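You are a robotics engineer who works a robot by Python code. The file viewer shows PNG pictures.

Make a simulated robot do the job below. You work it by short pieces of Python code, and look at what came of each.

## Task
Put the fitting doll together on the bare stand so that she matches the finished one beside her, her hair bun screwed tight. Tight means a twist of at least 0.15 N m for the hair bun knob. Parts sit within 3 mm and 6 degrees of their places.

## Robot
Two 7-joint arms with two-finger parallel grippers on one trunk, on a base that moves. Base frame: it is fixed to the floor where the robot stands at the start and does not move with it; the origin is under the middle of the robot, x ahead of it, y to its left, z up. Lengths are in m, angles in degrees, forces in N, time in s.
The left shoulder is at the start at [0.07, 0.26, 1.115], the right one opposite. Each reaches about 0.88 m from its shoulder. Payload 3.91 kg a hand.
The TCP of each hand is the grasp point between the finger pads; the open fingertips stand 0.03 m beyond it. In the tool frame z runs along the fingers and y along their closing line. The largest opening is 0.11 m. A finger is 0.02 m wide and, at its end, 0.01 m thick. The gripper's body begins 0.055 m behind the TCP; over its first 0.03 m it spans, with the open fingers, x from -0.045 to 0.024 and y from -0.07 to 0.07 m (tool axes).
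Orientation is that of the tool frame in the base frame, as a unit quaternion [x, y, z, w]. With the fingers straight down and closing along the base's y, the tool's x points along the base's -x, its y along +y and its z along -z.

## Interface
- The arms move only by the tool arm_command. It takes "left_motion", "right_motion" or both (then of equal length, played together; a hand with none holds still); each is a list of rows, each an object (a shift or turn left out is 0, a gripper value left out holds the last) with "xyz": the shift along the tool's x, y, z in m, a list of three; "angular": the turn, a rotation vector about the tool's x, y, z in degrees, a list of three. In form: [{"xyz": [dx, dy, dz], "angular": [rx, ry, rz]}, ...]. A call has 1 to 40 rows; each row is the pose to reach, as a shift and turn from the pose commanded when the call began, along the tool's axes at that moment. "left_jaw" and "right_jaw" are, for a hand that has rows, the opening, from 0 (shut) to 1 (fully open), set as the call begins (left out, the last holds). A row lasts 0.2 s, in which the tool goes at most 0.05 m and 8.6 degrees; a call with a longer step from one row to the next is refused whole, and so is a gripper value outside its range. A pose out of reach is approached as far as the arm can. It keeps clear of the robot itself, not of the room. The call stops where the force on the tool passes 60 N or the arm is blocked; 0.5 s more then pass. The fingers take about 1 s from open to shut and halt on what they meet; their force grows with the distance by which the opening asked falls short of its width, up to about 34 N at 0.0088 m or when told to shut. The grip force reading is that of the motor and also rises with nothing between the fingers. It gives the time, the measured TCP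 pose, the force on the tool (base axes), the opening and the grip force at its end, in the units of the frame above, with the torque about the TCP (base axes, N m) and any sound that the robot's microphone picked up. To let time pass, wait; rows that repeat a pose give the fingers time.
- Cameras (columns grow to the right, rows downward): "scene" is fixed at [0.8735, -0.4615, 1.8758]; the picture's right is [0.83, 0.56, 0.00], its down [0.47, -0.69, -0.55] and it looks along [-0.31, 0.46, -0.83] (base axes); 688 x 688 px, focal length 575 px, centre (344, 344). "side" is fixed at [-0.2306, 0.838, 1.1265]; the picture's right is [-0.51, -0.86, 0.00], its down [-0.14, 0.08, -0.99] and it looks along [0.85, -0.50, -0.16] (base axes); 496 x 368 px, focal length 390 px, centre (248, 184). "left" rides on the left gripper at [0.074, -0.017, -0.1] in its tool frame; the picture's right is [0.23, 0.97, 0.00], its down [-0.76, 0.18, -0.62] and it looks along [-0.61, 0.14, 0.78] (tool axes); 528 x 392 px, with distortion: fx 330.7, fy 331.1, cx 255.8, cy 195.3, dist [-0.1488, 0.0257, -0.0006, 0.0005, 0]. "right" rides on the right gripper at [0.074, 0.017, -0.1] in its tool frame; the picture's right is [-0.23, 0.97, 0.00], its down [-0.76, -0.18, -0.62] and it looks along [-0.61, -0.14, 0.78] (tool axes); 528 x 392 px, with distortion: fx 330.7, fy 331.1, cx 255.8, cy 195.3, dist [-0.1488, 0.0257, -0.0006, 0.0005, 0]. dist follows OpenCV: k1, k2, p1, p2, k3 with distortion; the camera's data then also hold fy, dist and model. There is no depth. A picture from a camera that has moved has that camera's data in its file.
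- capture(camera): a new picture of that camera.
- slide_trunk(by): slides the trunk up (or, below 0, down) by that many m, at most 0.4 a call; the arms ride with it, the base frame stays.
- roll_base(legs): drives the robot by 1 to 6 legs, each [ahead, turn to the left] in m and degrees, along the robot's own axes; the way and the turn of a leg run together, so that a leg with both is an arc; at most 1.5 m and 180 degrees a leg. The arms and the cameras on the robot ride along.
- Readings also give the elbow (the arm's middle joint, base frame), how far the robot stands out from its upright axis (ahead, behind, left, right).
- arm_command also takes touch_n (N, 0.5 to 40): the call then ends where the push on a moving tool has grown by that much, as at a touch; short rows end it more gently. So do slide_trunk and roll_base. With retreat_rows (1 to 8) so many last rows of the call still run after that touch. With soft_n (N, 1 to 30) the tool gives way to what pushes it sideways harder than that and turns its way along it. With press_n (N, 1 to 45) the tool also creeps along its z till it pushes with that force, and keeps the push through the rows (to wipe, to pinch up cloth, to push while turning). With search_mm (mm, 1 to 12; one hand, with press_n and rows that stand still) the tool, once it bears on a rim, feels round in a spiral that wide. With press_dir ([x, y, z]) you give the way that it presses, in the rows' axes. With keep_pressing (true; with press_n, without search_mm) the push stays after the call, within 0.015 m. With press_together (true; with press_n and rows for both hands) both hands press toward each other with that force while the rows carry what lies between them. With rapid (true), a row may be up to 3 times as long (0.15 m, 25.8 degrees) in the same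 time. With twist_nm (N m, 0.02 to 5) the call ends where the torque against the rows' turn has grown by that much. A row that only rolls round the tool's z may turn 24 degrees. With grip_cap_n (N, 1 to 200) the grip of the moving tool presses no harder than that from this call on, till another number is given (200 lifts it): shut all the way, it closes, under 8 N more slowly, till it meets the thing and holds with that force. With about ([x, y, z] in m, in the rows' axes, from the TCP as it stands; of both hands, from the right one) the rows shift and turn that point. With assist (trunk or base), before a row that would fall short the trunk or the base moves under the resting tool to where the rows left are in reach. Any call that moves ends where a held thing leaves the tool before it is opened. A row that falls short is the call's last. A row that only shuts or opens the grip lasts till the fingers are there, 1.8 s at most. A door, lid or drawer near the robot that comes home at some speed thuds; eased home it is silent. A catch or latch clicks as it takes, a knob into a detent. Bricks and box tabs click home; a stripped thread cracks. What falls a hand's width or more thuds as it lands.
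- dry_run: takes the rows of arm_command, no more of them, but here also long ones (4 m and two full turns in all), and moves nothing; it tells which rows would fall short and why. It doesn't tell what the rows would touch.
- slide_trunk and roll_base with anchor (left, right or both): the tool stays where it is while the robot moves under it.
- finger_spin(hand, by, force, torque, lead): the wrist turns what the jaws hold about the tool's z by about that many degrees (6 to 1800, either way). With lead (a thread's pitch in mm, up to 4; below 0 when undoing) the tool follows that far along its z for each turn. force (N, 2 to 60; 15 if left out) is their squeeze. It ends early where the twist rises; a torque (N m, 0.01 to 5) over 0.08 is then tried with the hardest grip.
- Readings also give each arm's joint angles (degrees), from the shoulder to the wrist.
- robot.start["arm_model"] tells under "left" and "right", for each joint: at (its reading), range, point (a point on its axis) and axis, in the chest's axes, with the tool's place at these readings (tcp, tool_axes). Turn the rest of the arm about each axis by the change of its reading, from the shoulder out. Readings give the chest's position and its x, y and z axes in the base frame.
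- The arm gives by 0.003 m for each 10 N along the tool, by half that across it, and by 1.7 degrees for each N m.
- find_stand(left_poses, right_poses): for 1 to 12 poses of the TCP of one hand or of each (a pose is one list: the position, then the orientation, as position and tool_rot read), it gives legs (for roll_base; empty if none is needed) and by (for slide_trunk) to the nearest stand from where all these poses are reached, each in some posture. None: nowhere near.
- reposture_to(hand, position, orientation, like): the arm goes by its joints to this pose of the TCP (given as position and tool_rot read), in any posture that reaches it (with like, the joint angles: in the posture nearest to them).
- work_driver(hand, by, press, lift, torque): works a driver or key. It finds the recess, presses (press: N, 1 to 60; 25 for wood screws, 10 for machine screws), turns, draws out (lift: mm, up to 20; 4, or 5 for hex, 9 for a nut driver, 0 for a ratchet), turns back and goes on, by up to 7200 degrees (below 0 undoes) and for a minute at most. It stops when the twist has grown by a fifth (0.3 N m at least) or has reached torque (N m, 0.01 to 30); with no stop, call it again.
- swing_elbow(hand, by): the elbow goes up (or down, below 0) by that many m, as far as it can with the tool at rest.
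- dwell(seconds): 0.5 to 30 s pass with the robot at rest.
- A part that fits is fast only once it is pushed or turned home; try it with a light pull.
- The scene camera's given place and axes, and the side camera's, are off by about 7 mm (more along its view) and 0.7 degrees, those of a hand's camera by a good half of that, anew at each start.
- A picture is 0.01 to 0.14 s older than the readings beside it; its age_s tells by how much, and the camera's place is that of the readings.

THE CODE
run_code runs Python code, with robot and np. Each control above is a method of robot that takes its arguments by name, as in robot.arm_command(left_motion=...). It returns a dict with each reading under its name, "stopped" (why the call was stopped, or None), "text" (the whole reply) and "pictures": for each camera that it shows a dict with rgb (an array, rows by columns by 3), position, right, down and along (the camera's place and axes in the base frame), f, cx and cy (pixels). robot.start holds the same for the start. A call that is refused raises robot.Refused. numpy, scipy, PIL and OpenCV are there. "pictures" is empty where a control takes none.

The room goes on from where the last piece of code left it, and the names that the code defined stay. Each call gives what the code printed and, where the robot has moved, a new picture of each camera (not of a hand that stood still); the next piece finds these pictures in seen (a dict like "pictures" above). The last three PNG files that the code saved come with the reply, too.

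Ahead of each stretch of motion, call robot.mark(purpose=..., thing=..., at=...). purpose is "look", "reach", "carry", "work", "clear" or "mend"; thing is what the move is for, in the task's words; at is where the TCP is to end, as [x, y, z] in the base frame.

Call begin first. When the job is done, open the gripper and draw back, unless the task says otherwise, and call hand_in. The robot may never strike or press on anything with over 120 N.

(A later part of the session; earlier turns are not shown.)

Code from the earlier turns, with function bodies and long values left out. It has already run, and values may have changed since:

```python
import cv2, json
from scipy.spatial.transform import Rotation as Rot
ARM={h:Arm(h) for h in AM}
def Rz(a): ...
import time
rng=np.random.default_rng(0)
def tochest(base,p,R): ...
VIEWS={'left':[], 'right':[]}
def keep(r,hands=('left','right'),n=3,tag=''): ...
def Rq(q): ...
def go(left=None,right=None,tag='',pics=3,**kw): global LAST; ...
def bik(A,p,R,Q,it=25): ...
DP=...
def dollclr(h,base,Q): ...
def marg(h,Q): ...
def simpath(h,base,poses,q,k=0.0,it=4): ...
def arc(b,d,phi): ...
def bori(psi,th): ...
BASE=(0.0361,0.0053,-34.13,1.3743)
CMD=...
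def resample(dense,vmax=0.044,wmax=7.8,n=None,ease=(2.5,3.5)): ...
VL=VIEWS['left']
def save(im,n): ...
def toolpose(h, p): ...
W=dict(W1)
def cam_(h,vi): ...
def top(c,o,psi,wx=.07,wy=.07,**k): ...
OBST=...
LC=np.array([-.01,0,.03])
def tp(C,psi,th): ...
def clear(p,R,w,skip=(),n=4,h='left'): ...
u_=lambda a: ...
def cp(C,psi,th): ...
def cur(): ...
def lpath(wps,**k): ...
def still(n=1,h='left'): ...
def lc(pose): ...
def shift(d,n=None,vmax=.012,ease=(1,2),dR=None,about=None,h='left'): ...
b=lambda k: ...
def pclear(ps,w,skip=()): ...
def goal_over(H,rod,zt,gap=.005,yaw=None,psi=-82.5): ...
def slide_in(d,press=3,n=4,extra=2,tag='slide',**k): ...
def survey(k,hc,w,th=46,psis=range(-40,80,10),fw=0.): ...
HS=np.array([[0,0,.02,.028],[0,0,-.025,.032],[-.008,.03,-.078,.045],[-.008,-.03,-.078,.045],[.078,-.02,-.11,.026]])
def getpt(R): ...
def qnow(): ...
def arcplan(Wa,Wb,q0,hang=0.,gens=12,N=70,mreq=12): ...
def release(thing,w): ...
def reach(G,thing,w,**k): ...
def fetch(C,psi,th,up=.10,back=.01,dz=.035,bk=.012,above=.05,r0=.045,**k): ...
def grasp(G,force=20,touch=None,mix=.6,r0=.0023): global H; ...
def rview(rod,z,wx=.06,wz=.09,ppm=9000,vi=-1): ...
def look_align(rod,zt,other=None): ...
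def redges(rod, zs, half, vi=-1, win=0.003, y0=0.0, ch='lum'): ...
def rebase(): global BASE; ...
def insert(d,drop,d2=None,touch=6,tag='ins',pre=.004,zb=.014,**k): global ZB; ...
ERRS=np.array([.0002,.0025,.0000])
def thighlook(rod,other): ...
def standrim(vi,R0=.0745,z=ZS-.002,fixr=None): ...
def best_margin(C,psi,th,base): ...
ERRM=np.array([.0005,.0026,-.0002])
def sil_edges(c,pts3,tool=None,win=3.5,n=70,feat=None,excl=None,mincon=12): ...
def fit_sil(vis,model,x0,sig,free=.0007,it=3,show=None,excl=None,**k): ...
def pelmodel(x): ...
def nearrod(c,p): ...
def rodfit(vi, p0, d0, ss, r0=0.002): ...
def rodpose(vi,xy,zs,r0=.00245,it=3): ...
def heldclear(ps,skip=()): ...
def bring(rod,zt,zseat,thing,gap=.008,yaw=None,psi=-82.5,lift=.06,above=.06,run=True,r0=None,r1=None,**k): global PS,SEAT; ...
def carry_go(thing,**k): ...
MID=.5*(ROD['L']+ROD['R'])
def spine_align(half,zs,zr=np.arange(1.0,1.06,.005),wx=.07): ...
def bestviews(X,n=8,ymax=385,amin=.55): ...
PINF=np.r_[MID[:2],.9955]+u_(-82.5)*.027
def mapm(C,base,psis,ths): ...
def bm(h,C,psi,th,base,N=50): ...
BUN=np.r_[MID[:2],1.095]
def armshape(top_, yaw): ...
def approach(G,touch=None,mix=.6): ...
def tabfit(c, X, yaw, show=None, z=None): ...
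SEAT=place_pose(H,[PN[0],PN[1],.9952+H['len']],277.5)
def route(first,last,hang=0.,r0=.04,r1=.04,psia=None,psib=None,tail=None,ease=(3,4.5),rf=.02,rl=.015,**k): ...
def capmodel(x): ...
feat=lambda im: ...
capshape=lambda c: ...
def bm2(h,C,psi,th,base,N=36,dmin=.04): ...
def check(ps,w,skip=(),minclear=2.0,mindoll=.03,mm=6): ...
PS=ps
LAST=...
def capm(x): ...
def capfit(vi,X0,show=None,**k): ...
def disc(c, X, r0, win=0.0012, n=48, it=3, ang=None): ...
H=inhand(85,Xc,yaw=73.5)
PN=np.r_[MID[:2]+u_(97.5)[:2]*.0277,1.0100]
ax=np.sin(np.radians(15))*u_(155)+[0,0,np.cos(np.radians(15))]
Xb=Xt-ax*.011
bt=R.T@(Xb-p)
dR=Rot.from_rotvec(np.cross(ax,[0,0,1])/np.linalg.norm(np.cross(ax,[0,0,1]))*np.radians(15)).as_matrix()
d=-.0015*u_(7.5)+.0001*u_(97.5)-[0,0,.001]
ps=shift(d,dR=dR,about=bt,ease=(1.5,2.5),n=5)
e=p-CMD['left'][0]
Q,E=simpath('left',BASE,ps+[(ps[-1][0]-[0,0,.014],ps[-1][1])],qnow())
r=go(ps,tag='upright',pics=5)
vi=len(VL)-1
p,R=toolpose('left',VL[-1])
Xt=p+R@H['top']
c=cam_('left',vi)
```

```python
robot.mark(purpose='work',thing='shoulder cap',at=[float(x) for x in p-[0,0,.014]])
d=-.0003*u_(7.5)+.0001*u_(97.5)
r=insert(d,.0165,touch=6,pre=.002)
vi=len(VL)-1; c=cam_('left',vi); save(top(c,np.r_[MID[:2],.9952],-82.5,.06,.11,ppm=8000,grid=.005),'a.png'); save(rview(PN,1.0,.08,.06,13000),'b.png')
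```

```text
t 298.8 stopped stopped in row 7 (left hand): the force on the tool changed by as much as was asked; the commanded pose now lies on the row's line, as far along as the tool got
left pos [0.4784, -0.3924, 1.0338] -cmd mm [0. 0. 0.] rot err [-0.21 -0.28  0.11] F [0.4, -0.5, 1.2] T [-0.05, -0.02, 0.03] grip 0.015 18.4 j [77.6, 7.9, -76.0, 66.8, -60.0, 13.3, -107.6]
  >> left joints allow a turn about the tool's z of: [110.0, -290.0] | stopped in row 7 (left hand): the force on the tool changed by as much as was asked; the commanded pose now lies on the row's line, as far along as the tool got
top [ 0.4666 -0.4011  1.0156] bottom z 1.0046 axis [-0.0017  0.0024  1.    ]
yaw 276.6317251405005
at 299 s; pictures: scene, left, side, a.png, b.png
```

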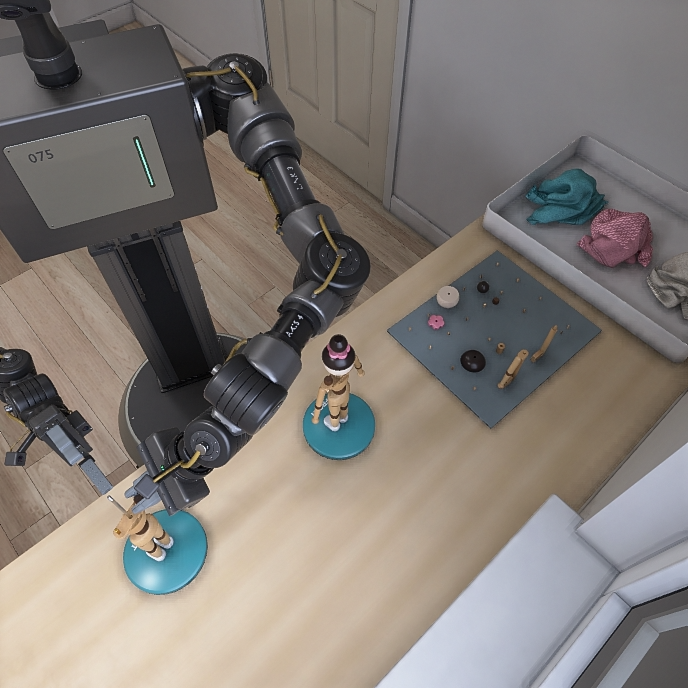

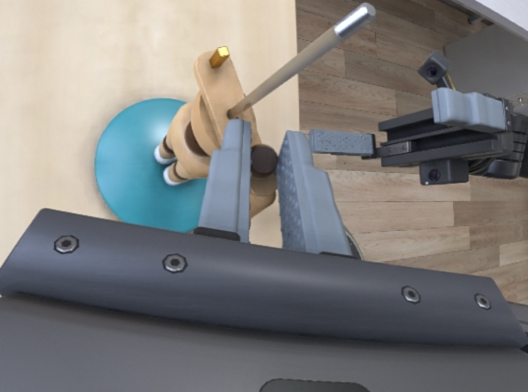

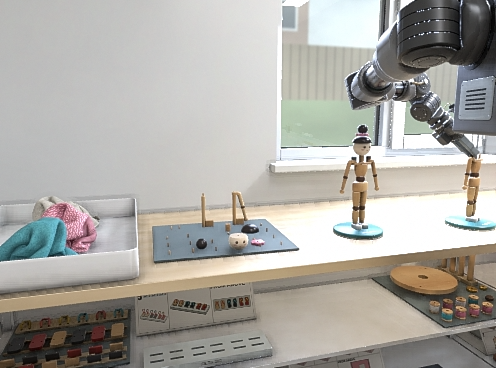

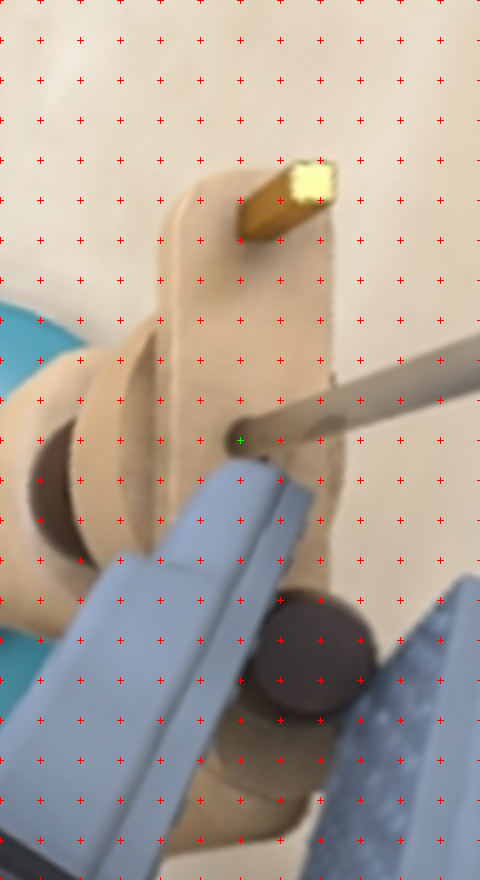

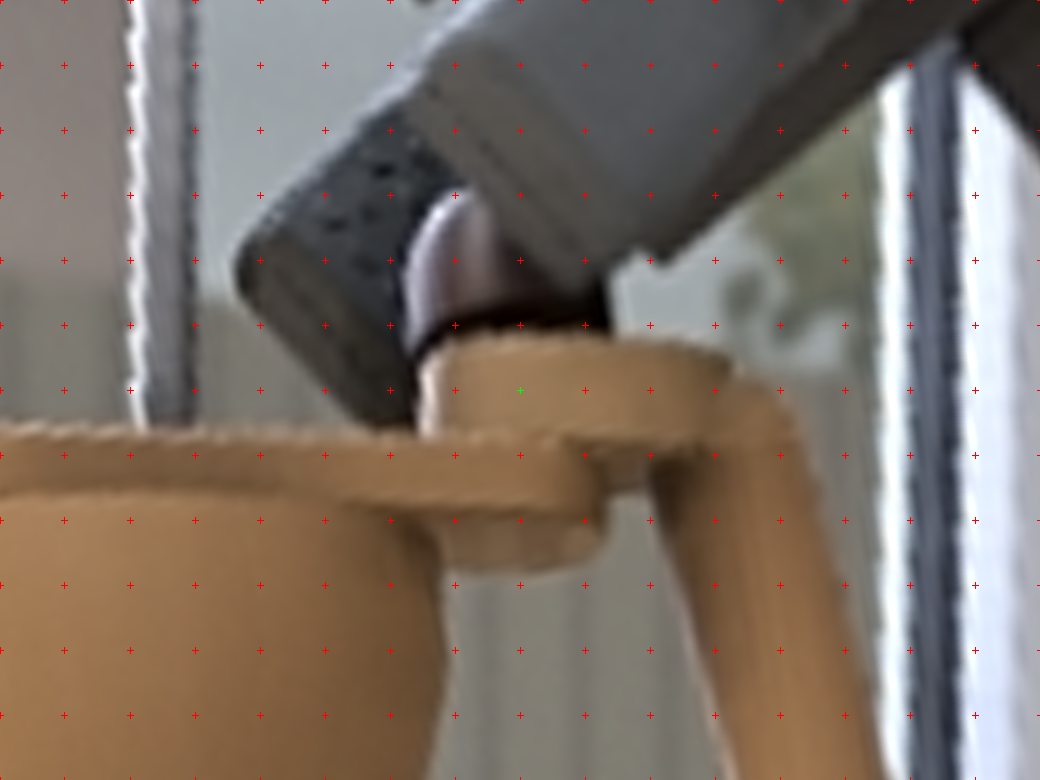

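```python
p,R=toolpose('left',VL[-1]); e=p-CMD['left'][0]; print(e*1000); ERR=np.array([.0008,.0022,0])
c0=cur(); Ct=np.r_[PN[:2],1.0205]-ERR
ps=still(2)+lpath([(c0[0]+[0,0,.008],c0[1]),cp(Ct,-112,44)],rad=.005,vmax=.006,wmax=5,ease=(1.5,2))
print(len(ps),pclear(ps,.022))
robot.mark(purpose='clear',thing='shoulder cap',at=[float(x) for x in ps[-1][0]+ERR])
r=go(ps,tag='abovecap',left_jaw=.0225/.11,pics=4); keep(r,['right'],4,'abovecap')
vi=len(VL)-1; c=cam_('left',vi); p,R=toolpose('left',VL[-1]); print('corner',p+R@LC)
save(top(c,np.r_[PN[:2],1.014],-82.5,.04,.04,ppm=20000,grid=.002,gam=.7),'a.png'); save(rview(PN,1.0,.08,.06,13000),'b.png')
```

```text
[0.7169 2.3433 0.    ]
8 [((3.1, 2), 'S_armN'), ((6.3, 2), 'S_pelvis'), ((7.0, 5), 'S_chest'), ((50.0, 2), 'S_waist')]
t 301.3 stopped None
left pos [0.472, -0.3872, 1.048] -cmd mm [ 0.9  3.1 -1. ] rot err [ 0.14 -0.04 -0.25] F [0.4, 0.2, -0.7] T [-0.03, -0.02, 0.01] grip 0.0229 0.1 j [77.5, 11.9, -76.2, 83.6, -56.0, -5.0, -104.1]
  >> left joints allow a turn about the tool's z of: [100.0, -290.0]
corner [ 0.4672 -0.3995  1.02  ]
at 301 s; pictures: scene, left, side, a.png, b.png
```

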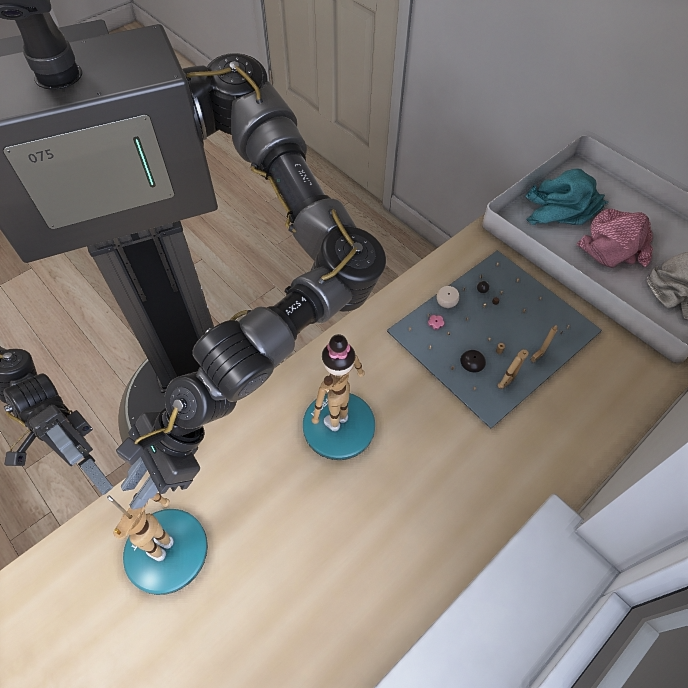

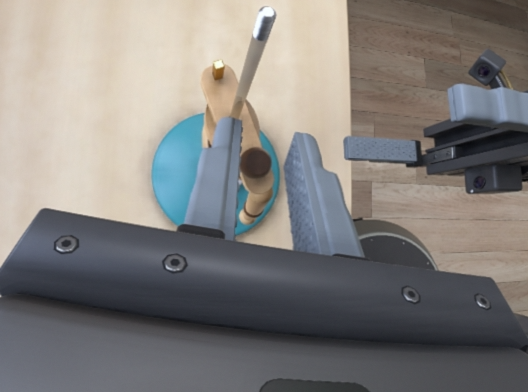

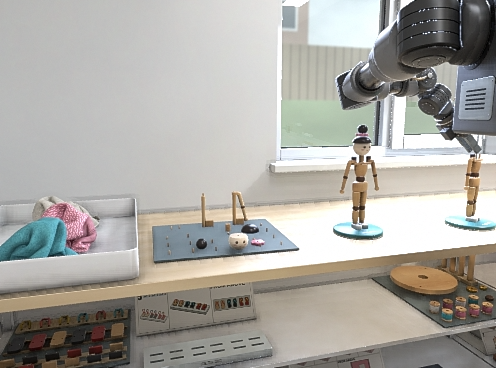

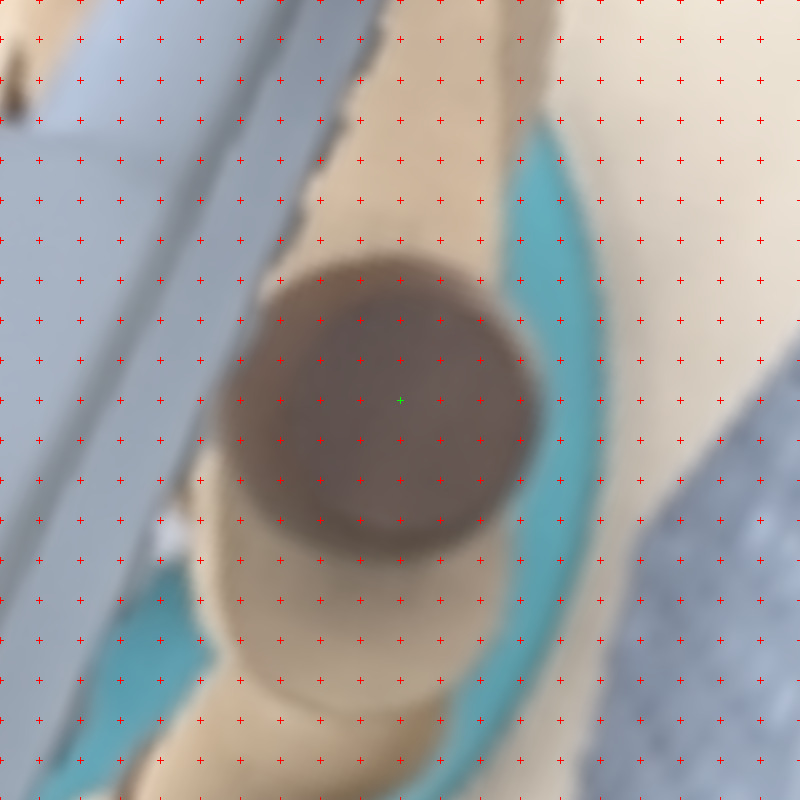

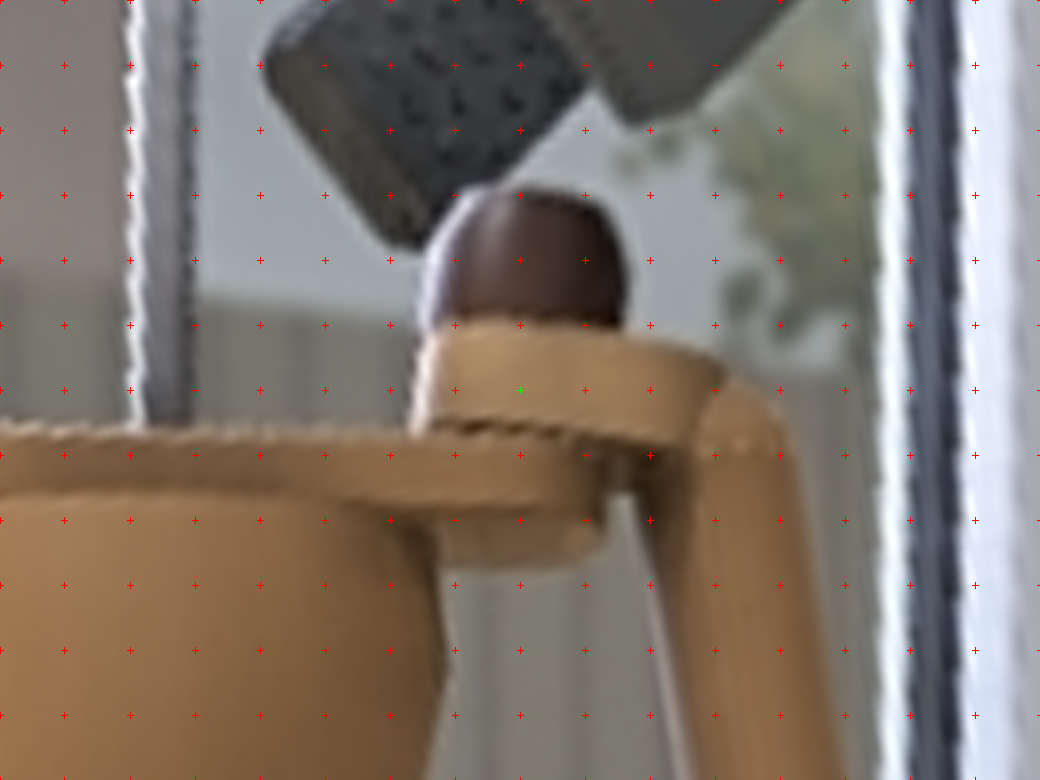

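```python
p,R=CMD['left']; d=np.array([-.0008,-.0007,0])
ps=[(p+d*.5,R),(p+d,R),(p+d-[0,0,.0008],R)]+[(p+d-[0,0,z],R) for z in (.002,.0035,.005,.0062,.0074,.0086,.0098,.011)]
robot.mark(purpose='work',thing='shoulder cap',at=[float(x) for x in p+ERR+d-[0,0,.008]])
r=go(ps,tag='presscap',left_jaw=.02,touch_n=9,pics=3); keep(r,['right'],4,'presscap'); print(r['text'][:300])
pt,Rt=toolpose('left',VL[-1]); print('corner',pt+Rt@LC)
if r['stopped']: CMD['left']=(np.array([p[0]+d[0],p[1]+d[1],pt[2]]),R)
save(rview(PN,1.0,.08,.06,13000),'b.png'); save(rview(PN,.96,.12,.14,6000),'c.png')
```

```text
t 304.5 stopped stopped in row 11 (left hand): the force on the tool changed by as much as was asked; the commanded pose now lies on the row's line, as far along as the tool got
left pos [0.4701, -0.3876, 1.0453] -cmd mm [0. 0. 0.] rot err [0. 0. 0.] F [1.1, 0.7, 1.4] T [-0.02, 0.01, -0.02] grip 0.0012 0.3 j [76.9, 12.0, -76.3, 83.9, -55.1, -5.6, -104.4]
  >> left joints allow a turn about the tool's z of: [100.0, -290.0] | heard: snap | stopped in row 11 (left hand): the force on the tool changed by as much as was asked; the commanded pose now lies on the row's line, as far along as the tool got
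time_s: 304.5
left_position: [0.4701, -0.3876, 1.0453]
left_tool_rot: [-0.517, 0.767, -0.213, -0.314]
left_wrist_force: [1.1, 0.7, 1.4]
left_ft_torque: [-0.02, 0.01, -0.02]
left_grip_width: 0.0012
left_gripper_force: 0.3
left_joint angles: [76.9, 12.0, -76.3, 83.9, -55.1, -5.6, -104.4]
left_elbow: [
corner [ 0.4647 -0.4001  1.0168]
at 305 s; pictures: scene, left, side, b.png, c.png
```

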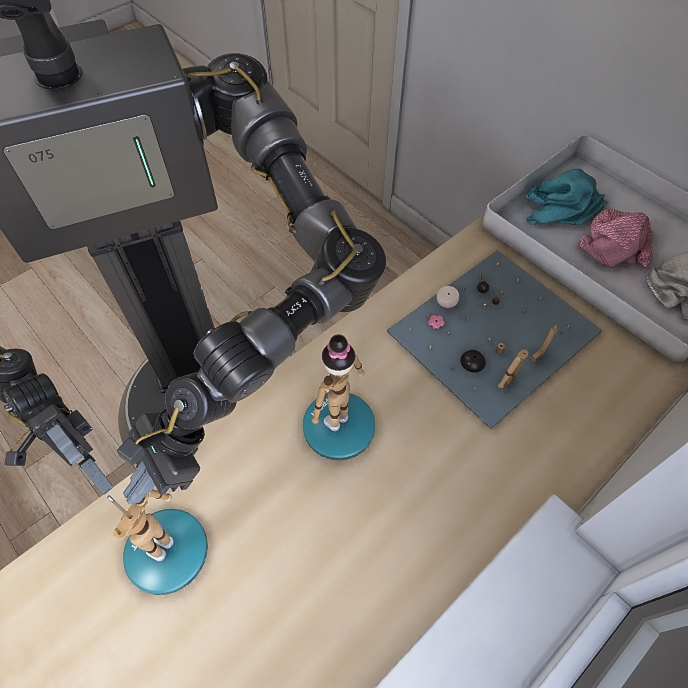

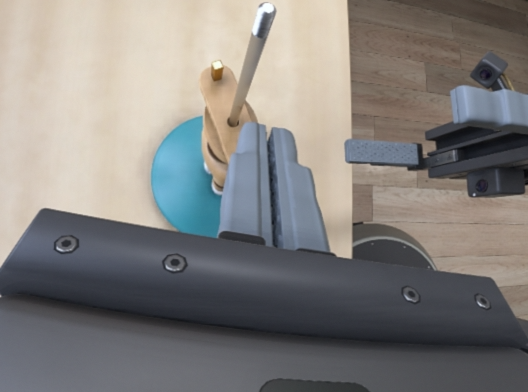

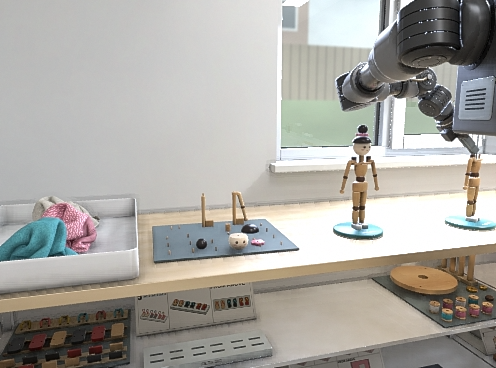

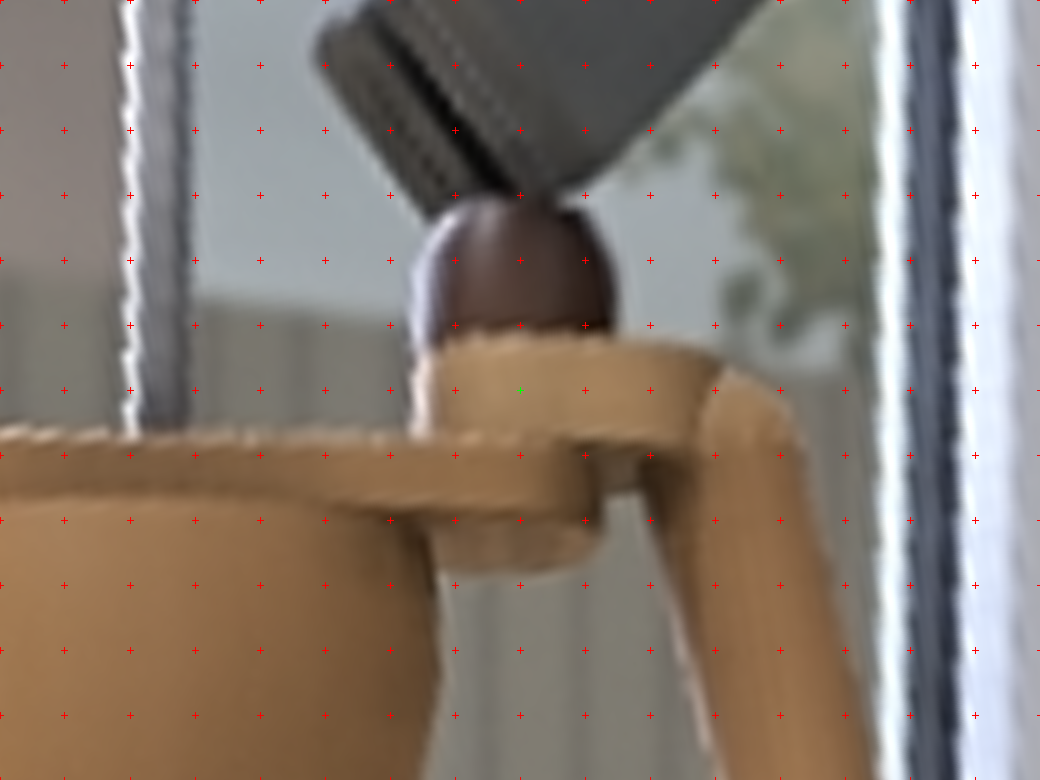

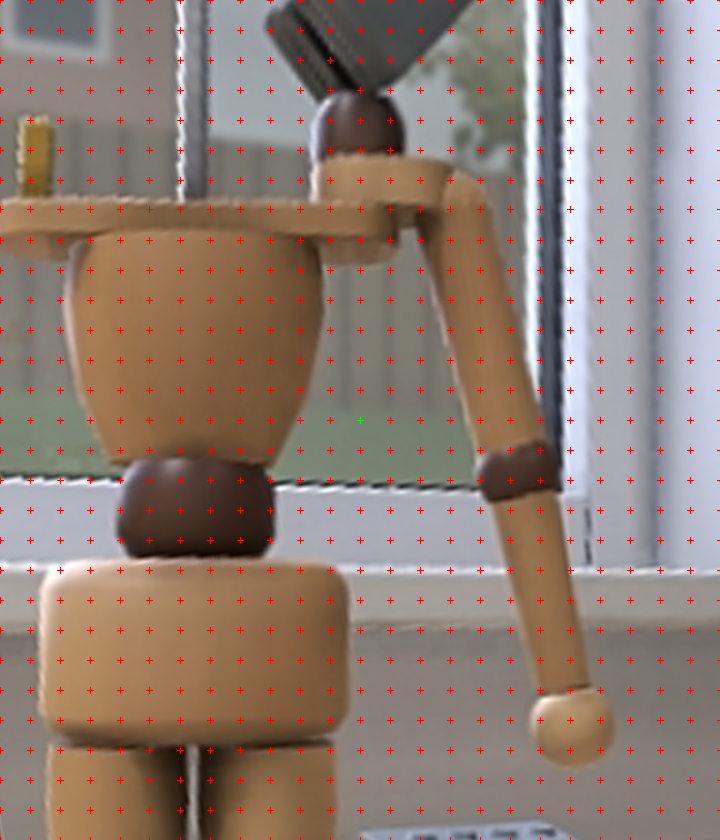

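```python
OBST['S_capN']=capshape(np.r_[PN[:2],1.004]); OBST['S_armN']=armshape(np.r_[PN[:2],1.004],97.5); OBST.pop('pp2',None)
W['arm1']=np.array([W['arm1'][0],W['arm1'][1],.8940]); OBST['arm1']=armshape(W['arm1'],-106.5)
rebase(); ERR=np.array([.0005,.002,0])
TH=10; G=dict(k='arm1',C=W['arm1']-u_(73.5)*.012-[0,0,.004],psi=73.5,th=TH,w=.028,fov=.05)
print(clear(*tp(G['C'],73.5,TH),.028),bm2('left',G['C'],73.5,TH,BASE))
c0=cur(); pre=G['C']+[0,0,.035]-ERRM
ps=route([(c0[0]+u_(80)*.03+[0,0,.06],c0[1])],[cp(pre+[0,0,.06]-u_(73.5)*.03,73.5,TH+3),cp(pre,73.5,TH)],r0=.04,r1=.05,mreq=14,zc=1.13)
print(check(ps,.028)); Q,E=simpath('left',BASE,ps+[tp(G['C'],73.5,TH)],qnow()); print(marg('left',Q).round(),np.degrees(Q[-2:]).round()); PS=ps; qg=Q[-1]
```

```text
[(6.2, 'arm1', 2), (8.8, 'post1', 5), (87.7, 'post2', 2), (95.5, 'neck', 2)] 17
arc [  0.55  -0.14   1.18 -17.71  39.25   0.84   0.02   1.08   5.6   20.43] cost 8.07 pen 7.006
35 rows; margin 0.0 err 0.0 doll: arm 0.053 hand 55.4 end [  93.   50. -122.   46.  -72.   12.   17.] [((11.6, 2), 'S_pelvis'), ((13.9, 2), 'S_capN'), ((19.0, 2), 'S_chest'), ((23.5, 5), 'S_armN')] every row is in reach
False
[28. 25. 22. 21. 18. 14. 10.  4.  0.  0.  0.  0.  0.  0.  0.  0.  2.  3.  5.  7.  8.  9.  9.  9.  8.  7.  6.  5.  5.  4.  3.  7. 10. 12. 12. 16.] [[  93.   50. -122.   46.  -72.   12.   17.]
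 [  88.   48. -122.   43.  -68.   14.   17.]]
at 305 s; pictures: scene, side
```

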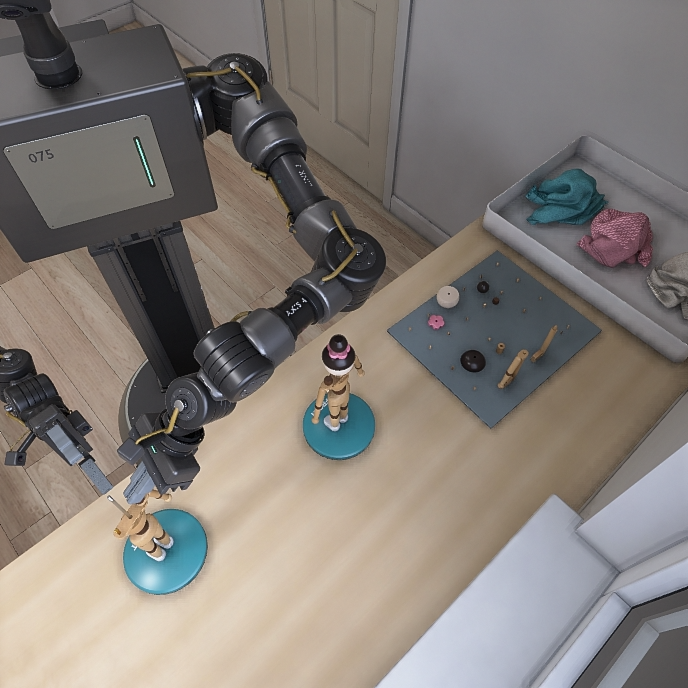

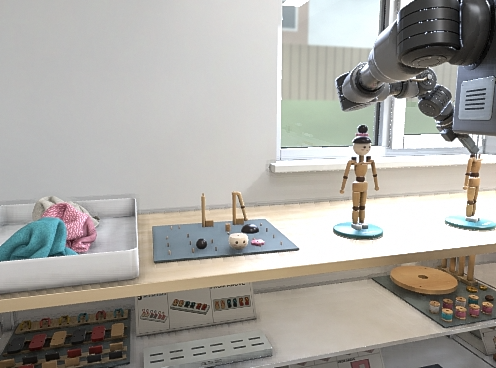

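```python
def fam(C,psi,th,base,N=120):
    p,R=tp(C,psi,th); pc,Rc=tochest(base,p,R); A=ARM['left']
    lo=np.radians([0,-15,-140,20,-70,-100,-100]);hi=np.radians([160,100,20,130,70,60,100])
    Q,e=bik(A,pc,Rc,rng.uniform(lo,hi,(N,7)),25); Q=Q[e<1e-3]
    if not len(Q): print('   none'); return
    m=marg('left',Q); dc=dollclr('left',base,Q); j3=np.degrees(Q[:,2]); s=''
    for lo_ in range(-140,0,20):
        k=(j3>=lo_)&(j3<lo_+20)
        s+=('%4d/%3d'%(m[k].max(),dc[k][m[k].argmax()]*1000) if k.any() else '       .')+' '
    print('  ',s,np.degrees(Q[m.argmax()]).round().astype(int).tolist())
for d,ph,z in ((.08,-20,1.42),(.08,-20,1.35),(.06,-25,1.42)):
    B_=(*arc(BASE[:3],d,ph),z); print(np.round(B_,3),'j3 bins from -140')
    for nm_,C,psi,th in (('arm1',G['C'],73.5,10),('mid',[.80,0,1.10],85,10),('mid2',[.68,-.2,1.12],90,10),('farhi',PINF+u_(-82.5)*.012+[0,0,.08],97.5,10),('farlo',PINF+u_(-82.5)*.012,97.5,10),('capA',b('capA'),40,10),('head',b('head')+[0,0,.015],-20,10),('bunhi',BUN+[0,0,.05],-30,0),('bun',BUN,-30,0),('bunpick',b('bun'),20,0)):
        print('%8s'%nm_,end=''); fam(np.array(C),psi,th,B_)
```

```text
[  0.092  -0.05  -54.125   1.42 ] j3 bins from -140
    arm1     25/254   45/256   44/256   39/259   37/260   31/263   26/263  [43, 83, -101, 63, -38, 8, 27]
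     mid      2/204        .        .        .        .        .   21/204  [112, 15, 123, 104, 38, 16, 110]
    mid2     13/210    3/210        .        .        .        .        .  [114, 44, -132, 108, -71, 13, 112]
   farhi     16/318    9/305        .        .        .        .        .  [102, -5, -130, 71, -61, 31, 137]
   farlo     17/288   11/276        .        .        .        .        .  [90, -6, -128, 61, -63, 24, 131]
    capA     17/235   40/252   41/260   42/263   37/270   32/273   29/274  [-20, 70, -75, 44, 6, 16, 2]
    head     21/263   46/277   47/281   38/286   22/293   12/293        .  [-18, 77, -92, 75, 29, -4, -55]
   bunhi     24/330   21/326    1/297        .        .        .        .  [111, 7, -122, 94, -59, 19, 20]
     bun     24/314   19/307    2/274        .        .        .        .  [104, 7, -122, 91, -60, 13, 18]
 bunpick          .   22/254   29/259   33/265   32/268   30/266        .  [-27, 65, -66, 35, 5, 33, -23]
[  0.092  -0.05  -54.125   1.35 ] j3 bins from -140
    arm1     26/249   33/249   34/249   35/250   37/250   39/250        .  [-23, 93, -30, 74, -44, 7, 28]
     mid          .        .        .        .        .    0/204   14/204  [-29, 123, 0, 104, -61, 18, 76]
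    mid2     10/210        .        .        .        .        .        .  [125, 43, -135, 110, -73, 21, 112]
   farhi     18/276   10/265        .        .        .        .        .  [110, -4, -129, 74, -63, 37, 138]
   farlo     15/256    9/241        .        .        .        .        .  [101, -5, -131, 70, -60, 31, 138]
    capA     23/230   46/237   52/239   40/243   22/248        .        .  [-13, 83, -94, 62, 16, 9, 10]
    head     25/247   44/249   46/250   29/251    2/254        .        .  [-19, 87, -96, 88, 34, -7, -57]
   bunhi     23/282   20/280    0/257        .        .        .        .  [119, 7, -122, 94, -61, 27, 20]
     bun     23/274   21/269    0/239        .        .        .        .  [114, 7, -123, 94, -58, 22, 20]
 bunpick     25/228   44/236   47/237   31/246   21/249        .        .  [-18, 79, -99, 54, 29, 21, -2]
[  0.076  -0.038 -59.125   1.42 ] j3 bins from -140
    arm1     26/245   42/246   51/247   48/248   45/250   40/252   32/255  [29, 85, -94, 61, -33, 13, 31]
     mid          .        .        .        .        .   15/204   19/204  [98, 16, 104, 99, 64, 10, 118]
    mid2     10/210    0/210        .        .        .        .        .  [115, -8, 131, 110, 40, 19, 139]
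   farhi     16/315    9/308        .        .        .        .        .  [100, 4, -125, 72, -68, 27, 134]
   farlo     17/286   12/279        .        .        .        .        .  [89, 2, -124, 63, -67, 21, 129]
    capA     24/226   29/232   33/242   35/253   35/254   29/260   28/258  [-31, 65, -60, 38, 4, 21, -1]
    head     21/241   40/258   45/263   30/276   19/285    7/293        .  [-21, 75, -98, 71, 35, -5, -48]
   bunhi     23/332   15/321    1/299        .        .        .        .  [111, 14, -123, 95, -60, 18, 19]
     bun     23/316   20/311    3/277        .        .        .        .  [104, 14, -123, 93, -60, 12, 18]
 bunpick          .        .        .   21/248   22/249   16/237        .  [-32, 59, -54, 25, 0, 39, -28]
at 305 s; pictures: none, as the robot has not moved
```

```python
from scipy.interpolate import BSpline
def v6(C,psi,th): return np.r_[np.array(C,float),psi,th*np.cos(np.radians(psi)),th*np.sin(np.radians(psi))]
def R6(V):
    V=np.atleast_2d(V); return Rot.from_rotvec(np.radians(np.c_[V[:,5],-V[:,4],np.zeros(len(V))])).as_matrix()@bori(V[:,3],np.zeros(len(V)))
def to6(pose,near=None):
    C,R=pose; z=R[:,2]; th=np.degrees(np.arccos(np.clip(-z[2],-1,1))); a=np.arctan2(z[1],z[0]); t=th*np.array([np.cos(a),np.sin(a)])
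    R0=Rot.from_rotvec(np.radians([t[1],-t[0],0])).as_matrix().T@R; psi=np.degrees(np.arctan2(R0[1,0],R0[0,0]))
    if near is not None: psi+=360*np.round((near-psi)/360)
    return np.r_[C,psi,t]
def basis(n,m):
    k=np.r_[0,0,np.linspace(0,1,n-1),1,1]; return BSpline(k,np.eye(n),2)(np.linspace(0,1,m))
def spheres():
    S=[[*p] for p in DP[8:]]
    for k,P_ in OBST.items():
        if k.startswith('S_') or k.startswith('post') or k in ('arm1',):
            for z in np.arange(P_[:,2].min(),P_[:,2].max()+.012,.025):
                q=P_[np.abs(P_[:,2]-min(z,P_[:,2].max()))<.0135]
                if len(q) and z>.86: c=(q.min(0)+q.max(0))/2; S.append([*c,np.linalg.norm(q-c,axis=1).max()])
    return np.array(S),len(DP)-8
def plan(first,last,q0,base,held=None,nv=3,gens=22,N=90,mreq=14,zlo=.93,init=None,verbose=True):
    # first, last: lists of 6-vectors (low corner, heading, lean) at the two ends; the via points between are searched
    A=ARM['left'];Rb=Rz(base[2]);o=np.array([base[0],base[1],base[3]]); first=np.array(first);last=np.array(last); a,b_=first[-1],last[0]; S,nd=spheres()
    hs0=HS if held is None else np.vstack([HS,held]); mu=[]
    for u in np.arange(1,nv+1)/(nv+1):
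        m=a+(b_-a)*u; s=np.sin(np.pi*u); m[0]=max(m[0],.6+.2*np.exp(-((m[1]+.0)/.25)**2)); m[2]=max(m[2],1.04); d=m[:2]-(o+Rb@[.07,.26,0])[:2]; m[4:]=m[4:]*(1-s)+s*32*d/np.linalg.norm(d); mu.append(m)
    mu=np.ravel(mu if init is None else init); sg=np.tile([.035,.03,.03,12,8,8],nv); C=np.diag(sg**2); bb=(1e9,); n=len(first)+nv+len(last); B=basis(n,44); ts=np.linspace(0,1,44); free=(ts>(len(first)-.7)/(n-2))&(ts<1-(len(last)-.7)/(n-2))
    for g in range(gens):
        X=rng.multivariate_normal(mu,C,N); X[0]=mu
        if g: X[1]=bb[1]
        CP=np.concatenate([np.tile(first,(N,1,1)),X.reshape(N,nv,6),np.tile(last,(N,1,1))],1); V=np.einsum('tk,nkd->tnd',B,CP); Q=np.tile(q0,(N,1)); pen=np.zeros(N); JL=np.zeros(N)
        for t in range(1,44):
            R=R6(V[t]); p=V[t,:,:3]-R@LC; Q1,e=bik(A,(p-o)@Rb,Rb.T@R,Q,3); JL+=np.linalg.norm(Q1-Q,axis=1); Q=Q1
            pen+=np.maximum(0,mreq-marg('left',Q))*.015+e*20+np.maximum(0,.06-dollclr('left',base,Q))*10
            hs=p[:,None]+np.einsum('nij,kj->nki',R,hs0[:,:3]); D=np.linalg.norm(hs[:,:,None]-S[None,None,:,:3],axis=3)-hs0[None,:,None,3]-S[None,None,:,3]
            pen+=np.maximum(0,.05-D[:,:,:nd].min((1,2)))*20
            if free[t]: pen+=np.maximum(0,.025-D[:,:,nd:].min((1,2)))*20+np.maximum(0,zlo-.07-(hs[:,:,2]-hs0[:,3]).min(1))*20
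        d=np.diff(V,axis=0); L=np.hypot(np.linalg.norm(d[...,:3],axis=2),.0035*np.linalg.norm(d[...,3:],axis=2)).sum(0)
        f=L+pen+.03*JL; i=np.argsort(f)[:N//6]
        if f[i[0]]<bb[0]: bb=(f[i[0]],X[i[0]].copy(),pen[i[0]],CP[i[0]].copy())
        d=X[i]-mu; C=.6*C+.4*d.T@d/len(i)+np.diag((sg*.03)**2); mu=X[i].mean(0)
    V=basis(n,400)@bb[3]; R=R6(V); dense=list(zip(V[:,:3]-R@LC,R))
    if verbose: print('vias',bb[1].reshape(-1,6).round(2).tolist(),'cost',round(bb[0],2),'pen',round(bb[2],2))
    return dense
def lift6(v,h,n=2,back=np.zeros(3)): return [v+np.r_[(np.array([0,0,h])+back*(i/n))*i/n,0,0,0] for i in range(n+1)]
print(HS,DP[:10])
def simreport(base,ps,q):
    Q,E=simpath('left',base,ps,q); print(len(ps),'rows, margins',marg('left',Q).round().astype(int).tolist(),'doll',dollclr('left',base,Q).min().round(3),'err',E.max().round(4),'end',np.degrees(Q[-1]).round()); return Q[-1]
t0=time.time(); BH=(*BASE[:3],1.41); dzt=1.41-BASE[3]
a=to6(cur())+[0,0,dzt,0,0,0]; g6=v6(G['C']+[0,0,.035],73.5,10)
dn=plan([a,a+np.r_[u_(60)*.03,0,0,0]],lift6(g6,.05)[::-1],qnow(),BH); ps=resample(dn,ease=(3,4.5)); q1=simreport(BH,ps+[tp(G['C'],73.5,10)],qnow()); print(time.time()-t0)
```

```text
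[[ 0.     0.     0.02   0.028]
 [ 0.     0.    -0.025  0.032]
 [-0.008  0.03  -0.078  0.045]
 [-0.008 -0.03  -0.078  0.045]
 [ 0.078 -0.02  -0.11   0.026]] [[ 0.596 -0.044  0.8    0.027]
 [ 0.596 -0.044  0.82   0.027]
 [ 0.596 -0.044  0.84   0.027]
 [ 0.596 -0.044  0.86   0.027]
 [ 0.596 -0.044  0.88   0.027]
 [ 0.596 -0.044  0.9    0.027]
 [ 0.596 -0.044  0.92   0.027]
 [ 0.596 -0.044  0.94   0.027]
 [ 0.596 -0.044  0.96   0.027]
 [ 0.596 -0.044  0.98   0.027]]
vias [[0.75, -0.26, 1.08, -72.0, 50.49, -14.65], [0.81, -0.07, 1.11, -49.74, 53.42, -38.89], [0.8, 0.18, 0.99, 42.93, 0.28, -26.27]] cost 1.48 pen 0.01
39 rows, margins [28, 26, 23, 21, 19, 18, 17, 18, 20, 26, 37, 46, 42, 42, 41, 41, 42, 43, 45, 47, 49, 49, 49, 50, 48, 45, 41, 37, 32, 28, 24, 21, 19, 17, 16, 18, 14, 13, 5] doll 0.061 err 0.0001 end [  67.   33. -142.   14.  -44.   40.   29.]
7.940840721130371
at 305 s; pictures: none, as the robot has not moved
```

```python
def simbase(h,pose,q,b0,d,ph,z1=None,n=20):
    Q=[];dc=[]
    for u in np.linspace(0,1,n+1)[1:]:
        B_=(*arc(b0[:3],d*u,ph*u),b0[3] if z1 is None else b0[3]+(z1-b0[3])*u); q=simpath(h,B_,[pose],q)[0][-1]; Q.append(q); dc.append(dollclr(h,B_,q)[0])
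    Q=np.array(Q); print(h,'base move: margin',marg(h,Q).min().round(),'doll',round(min(dc),3),np.degrees(q).round()); return q,B_
def heldsph(pts_tool,r=.022):
    out=[]; P_=pts_tool.copy()
    while len(P_):
        i=np.argmax(np.linalg.norm(P_,axis=1)); q=P_[np.linalg.norm(P_-P_[i],axis=1)<r*1.3]; c=q.mean(0); out.append([*c,np.linalg.norm(q-c,axis=1).max()+.002]); P_=P_[np.linalg.norm(P_-c,axis=1)>out[-1][3]]
    return np.array(out)
pg,Rg=tp(G['C'],73.5,10); HELD1=heldsph((OBST['arm1']-pg)@Rg); print(len(HELD1))
farC=PINF+u_(-82.5)*.012+[0,0,.004]
def chain(d,ph,z):
    BH=(*BASE[:3],z); pose=(CMD['left'][0]+[0,0,z-BASE[3]],CMD['left'][1]); q,B2=simbase('left',pose,qnow(),BH,d,ph)
    a=to6(lc(pose)); g6=v6(G['C']+[0,0,.035],73.5,10)
    dn=plan([a,a+np.r_[u_(40)*.03,0,0,0]],lift6(g6,.05)[::-1],q,B2,gens=16,N=70); ps=resample(dn); q1=simreport(B2,ps+[tp(G['C'],73.5,10)],q)
    o=OBST.pop('arm1')
    try: dn=plan(lift6(v6(G['C'],73.5,10),.05),lift6(v6(farC+[0,0,.022],97.5,10),.04,back=u_(-82.5)*.02)[::-1],q1,B2,held=HELD1,gens=20,N=70)
    finally: OBST['arm1']=o
    ps=resample(dn); q2=simreport(B2,ps+[tp(farC,97.5,10)],q1); return B2
print(chain(.08,-20,1.40))
```

```text
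5
left base move: margin 19.0 doll 0.14 [ 71.  42. -72. 125. -58. -23. -79.]
vias [[0.62, -0.22, 1.09, -55.53, -9.62, -29.36], [0.73, -0.01, 1.04, 5.79, -3.09, -14.48], [0.77, 0.05, 1.01, 22.98, -0.21, -8.93]] cost 1.15 pen 0.0
30 rows, margins [19, 18, 17, 16, 16, 17, 17, 18, 19, 20, 21, 23, 24, 24, 24, 24, 25, 25, 26, 26, 26, 26, 26, 27, 27, 29, 33, 36, 37, 42] doll 0.106 err 0.0 end [ 42.  85. -97.  66. -42.   7.  26.]
vias [[0.79, 0.13, 1.06, 95.26, 2.62, -24.22], [0.76, -0.11, 0.98, 104.23, 8.65, -58.57], [0.7, -0.32, 0.98, 101.99, -17.55, -31.79]] cost 1.27 pen 0.0
28 rows, margins [40, 36, 37, 39, 42, 40, 39, 39, 37, 29, 23, 21, 21, 23, 24, 26, 27, 27, 28, 28, 28, 28, 22, 17, 14, 15, 16, 17] doll 0.074 err 0.0 end [  92.   -5. -125.   63.  -67.   24.  131.]
(np.float64(0.09193422734929804), np.float64(-0.050116228518092804), np.float64(-54.12549054037715), 1.4)
at 305 s; pictures: none, as the robot has not moved
```

```python
qr=np.radians(LAST['right_joint angles']); pr_=(np.array(LAST['right_position']),Rq(LAST['right_tool_rot']))
qr2,_=simbase('right',pr_,qr,BASE,0,0,z1=1.40); qr3,B2=simbase('right',pr_,qr2,(*BASE[:3],1.40),.072,-20); print(B2)
ims=[VIEWS['right'][i]['rgb'] for i in (0,1,2)]+[VL[i]['rgb'] for i in (0,1,2)]
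save(np.vstack([np.hstack(ims[:3]),np.hstack(ims[3:])]),'a.png')
save(np.hstack([cv2.resize(VL[i]['rgb'][:300,250:],None,fx=2.2,fy=2.2,interpolation=cv2.INTER_CUBIC) for i in (67,len(VL)-1)]),'b.png')
```

```text
right base move: margin 27.0 doll 0.421 [ -6.  25. -40.  95.  23.  16. -70.]
right base move: margin 42.0 doll 0.421 [  1.  19. -53.  92.  13.  16. -75.]
(np.float64(0.08622080461436822), np.float64(-0.04457460566628352), np.float64(-54.12549054037715), 1.4)
at 305 s; pictures: a.png, b.png
```

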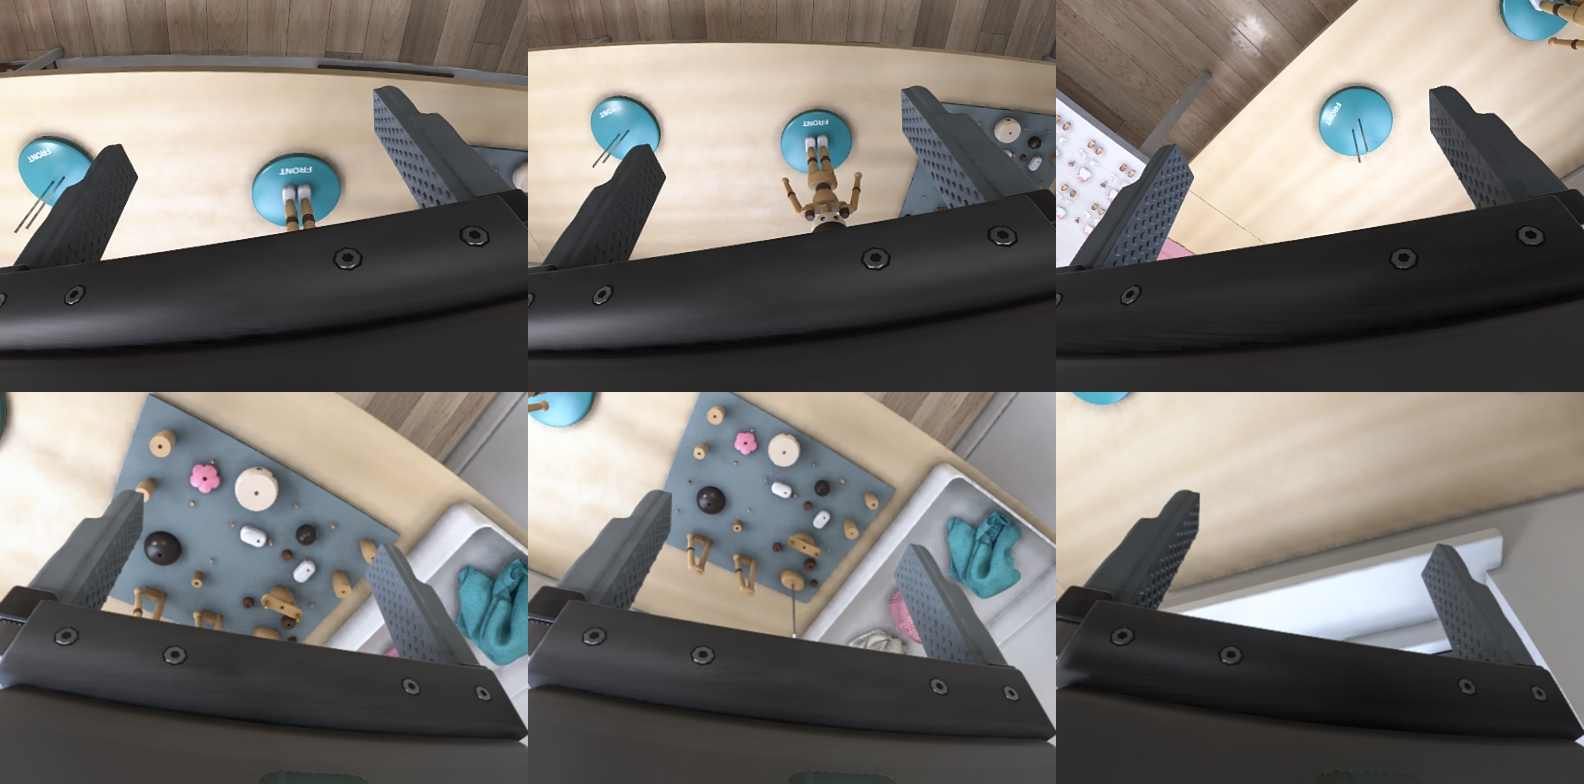

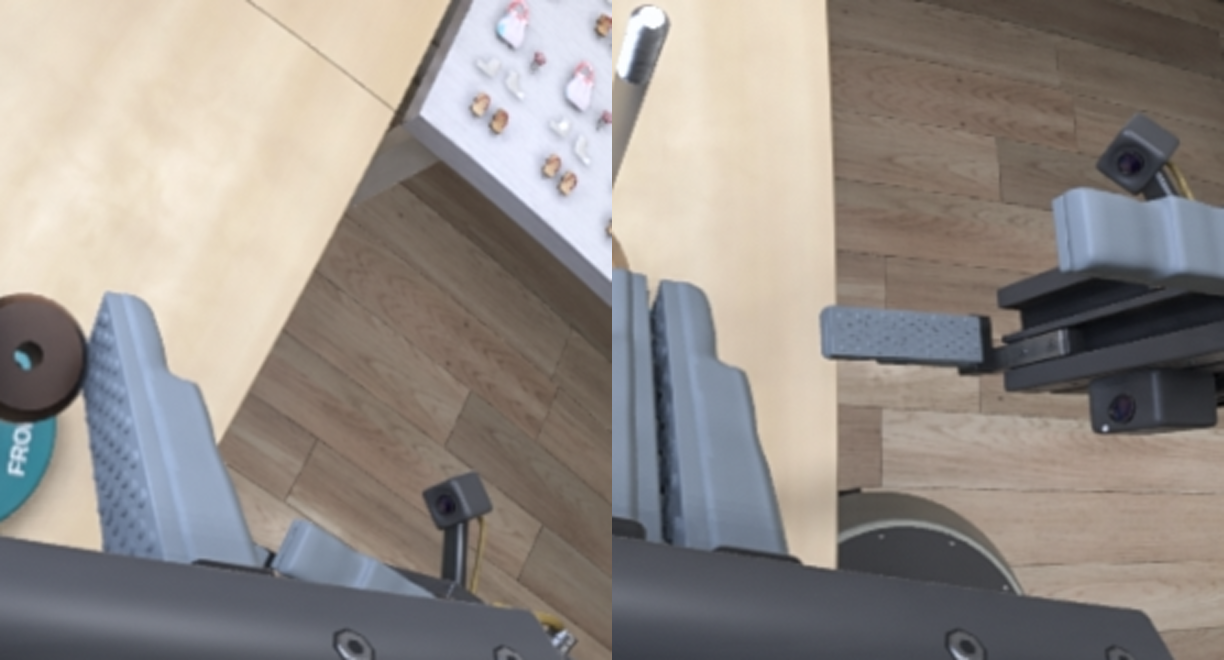

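```python
robot.mark(purpose='clear',thing='shoulder cap',at=[float(x) for x in np.array(LAST['left_position'])+[0,0,.115]])
r=robot.slide_trunk(by=.115,anchor='right'); LAST=r; print(r['stopped'],r['left_position'],r['right_position'],r['chest position'])
if not r['stopped']:
    robot.mark(purpose='reach',thing='arm',at=[float(x) for x in tp(G['C'],73.5,10)[0]])
    r=robot.roll_base(legs=[[.072,-20]],anchor='both'); LAST=r; print(r['text'])
rebase(); keep(r,['left','right'],4,'newbase')
```

```text
None [0.471, -0.3883, 1.1603] [0.3288, -0.4066, 0.9632] [0.0343, 0.0044, 1.3972]
time_s: 310.7
left_position: [0.4713, -0.3884, 1.1588]
left_tool_rot: [-0.517, 0.77, -0.209, -0.31]
left_wrist_force: [-0.4, -0.1, 0.0]
left_ft_torque: [-0.01, 0.0, 0.01]
left_grip_width: 0.0012
left_gripper_force: 0.1
left_joint angles: [70.5, 42.1, -70.9, 123.8, -59.0, -21.7, -80.0]
left_elbow: [0.6951, -0.0462, 1.3041]
right_position: [0.3296, -0.4062, 0.9639]
right_tool_rot: [0.421, -0.519, 0.576, -0.472]
right_wrist_force: [0.5, -0.2, -0.3]
right_ft_torque: [0.02, 0.01, 0.01]
right_grip_width: 0.1099
right_gripper_force: 0.1
right_joint angles: [0.4, 19.0, -52.1, 93.2, 12.5, 15.3, -75.7]
right_elbow: [-0.1517, -0.3289, 1.0296]
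trunk travel left (down, up): [-0.907, 0.033]
robot x, y, heading: [0.0886, -0.0444, -54.2]
stands out: [0.54, 0.284, 0.566, 0.439]
chest position: [0.0864, -0.0458, 1.3953]
chest axes: [[0.5862, -0.8102, -0.0005], [0.8102, 0.5862, 0.0001], [0.0003, -0.0005, 1.0]]
at 311 s; pictures: scene, left, side
```

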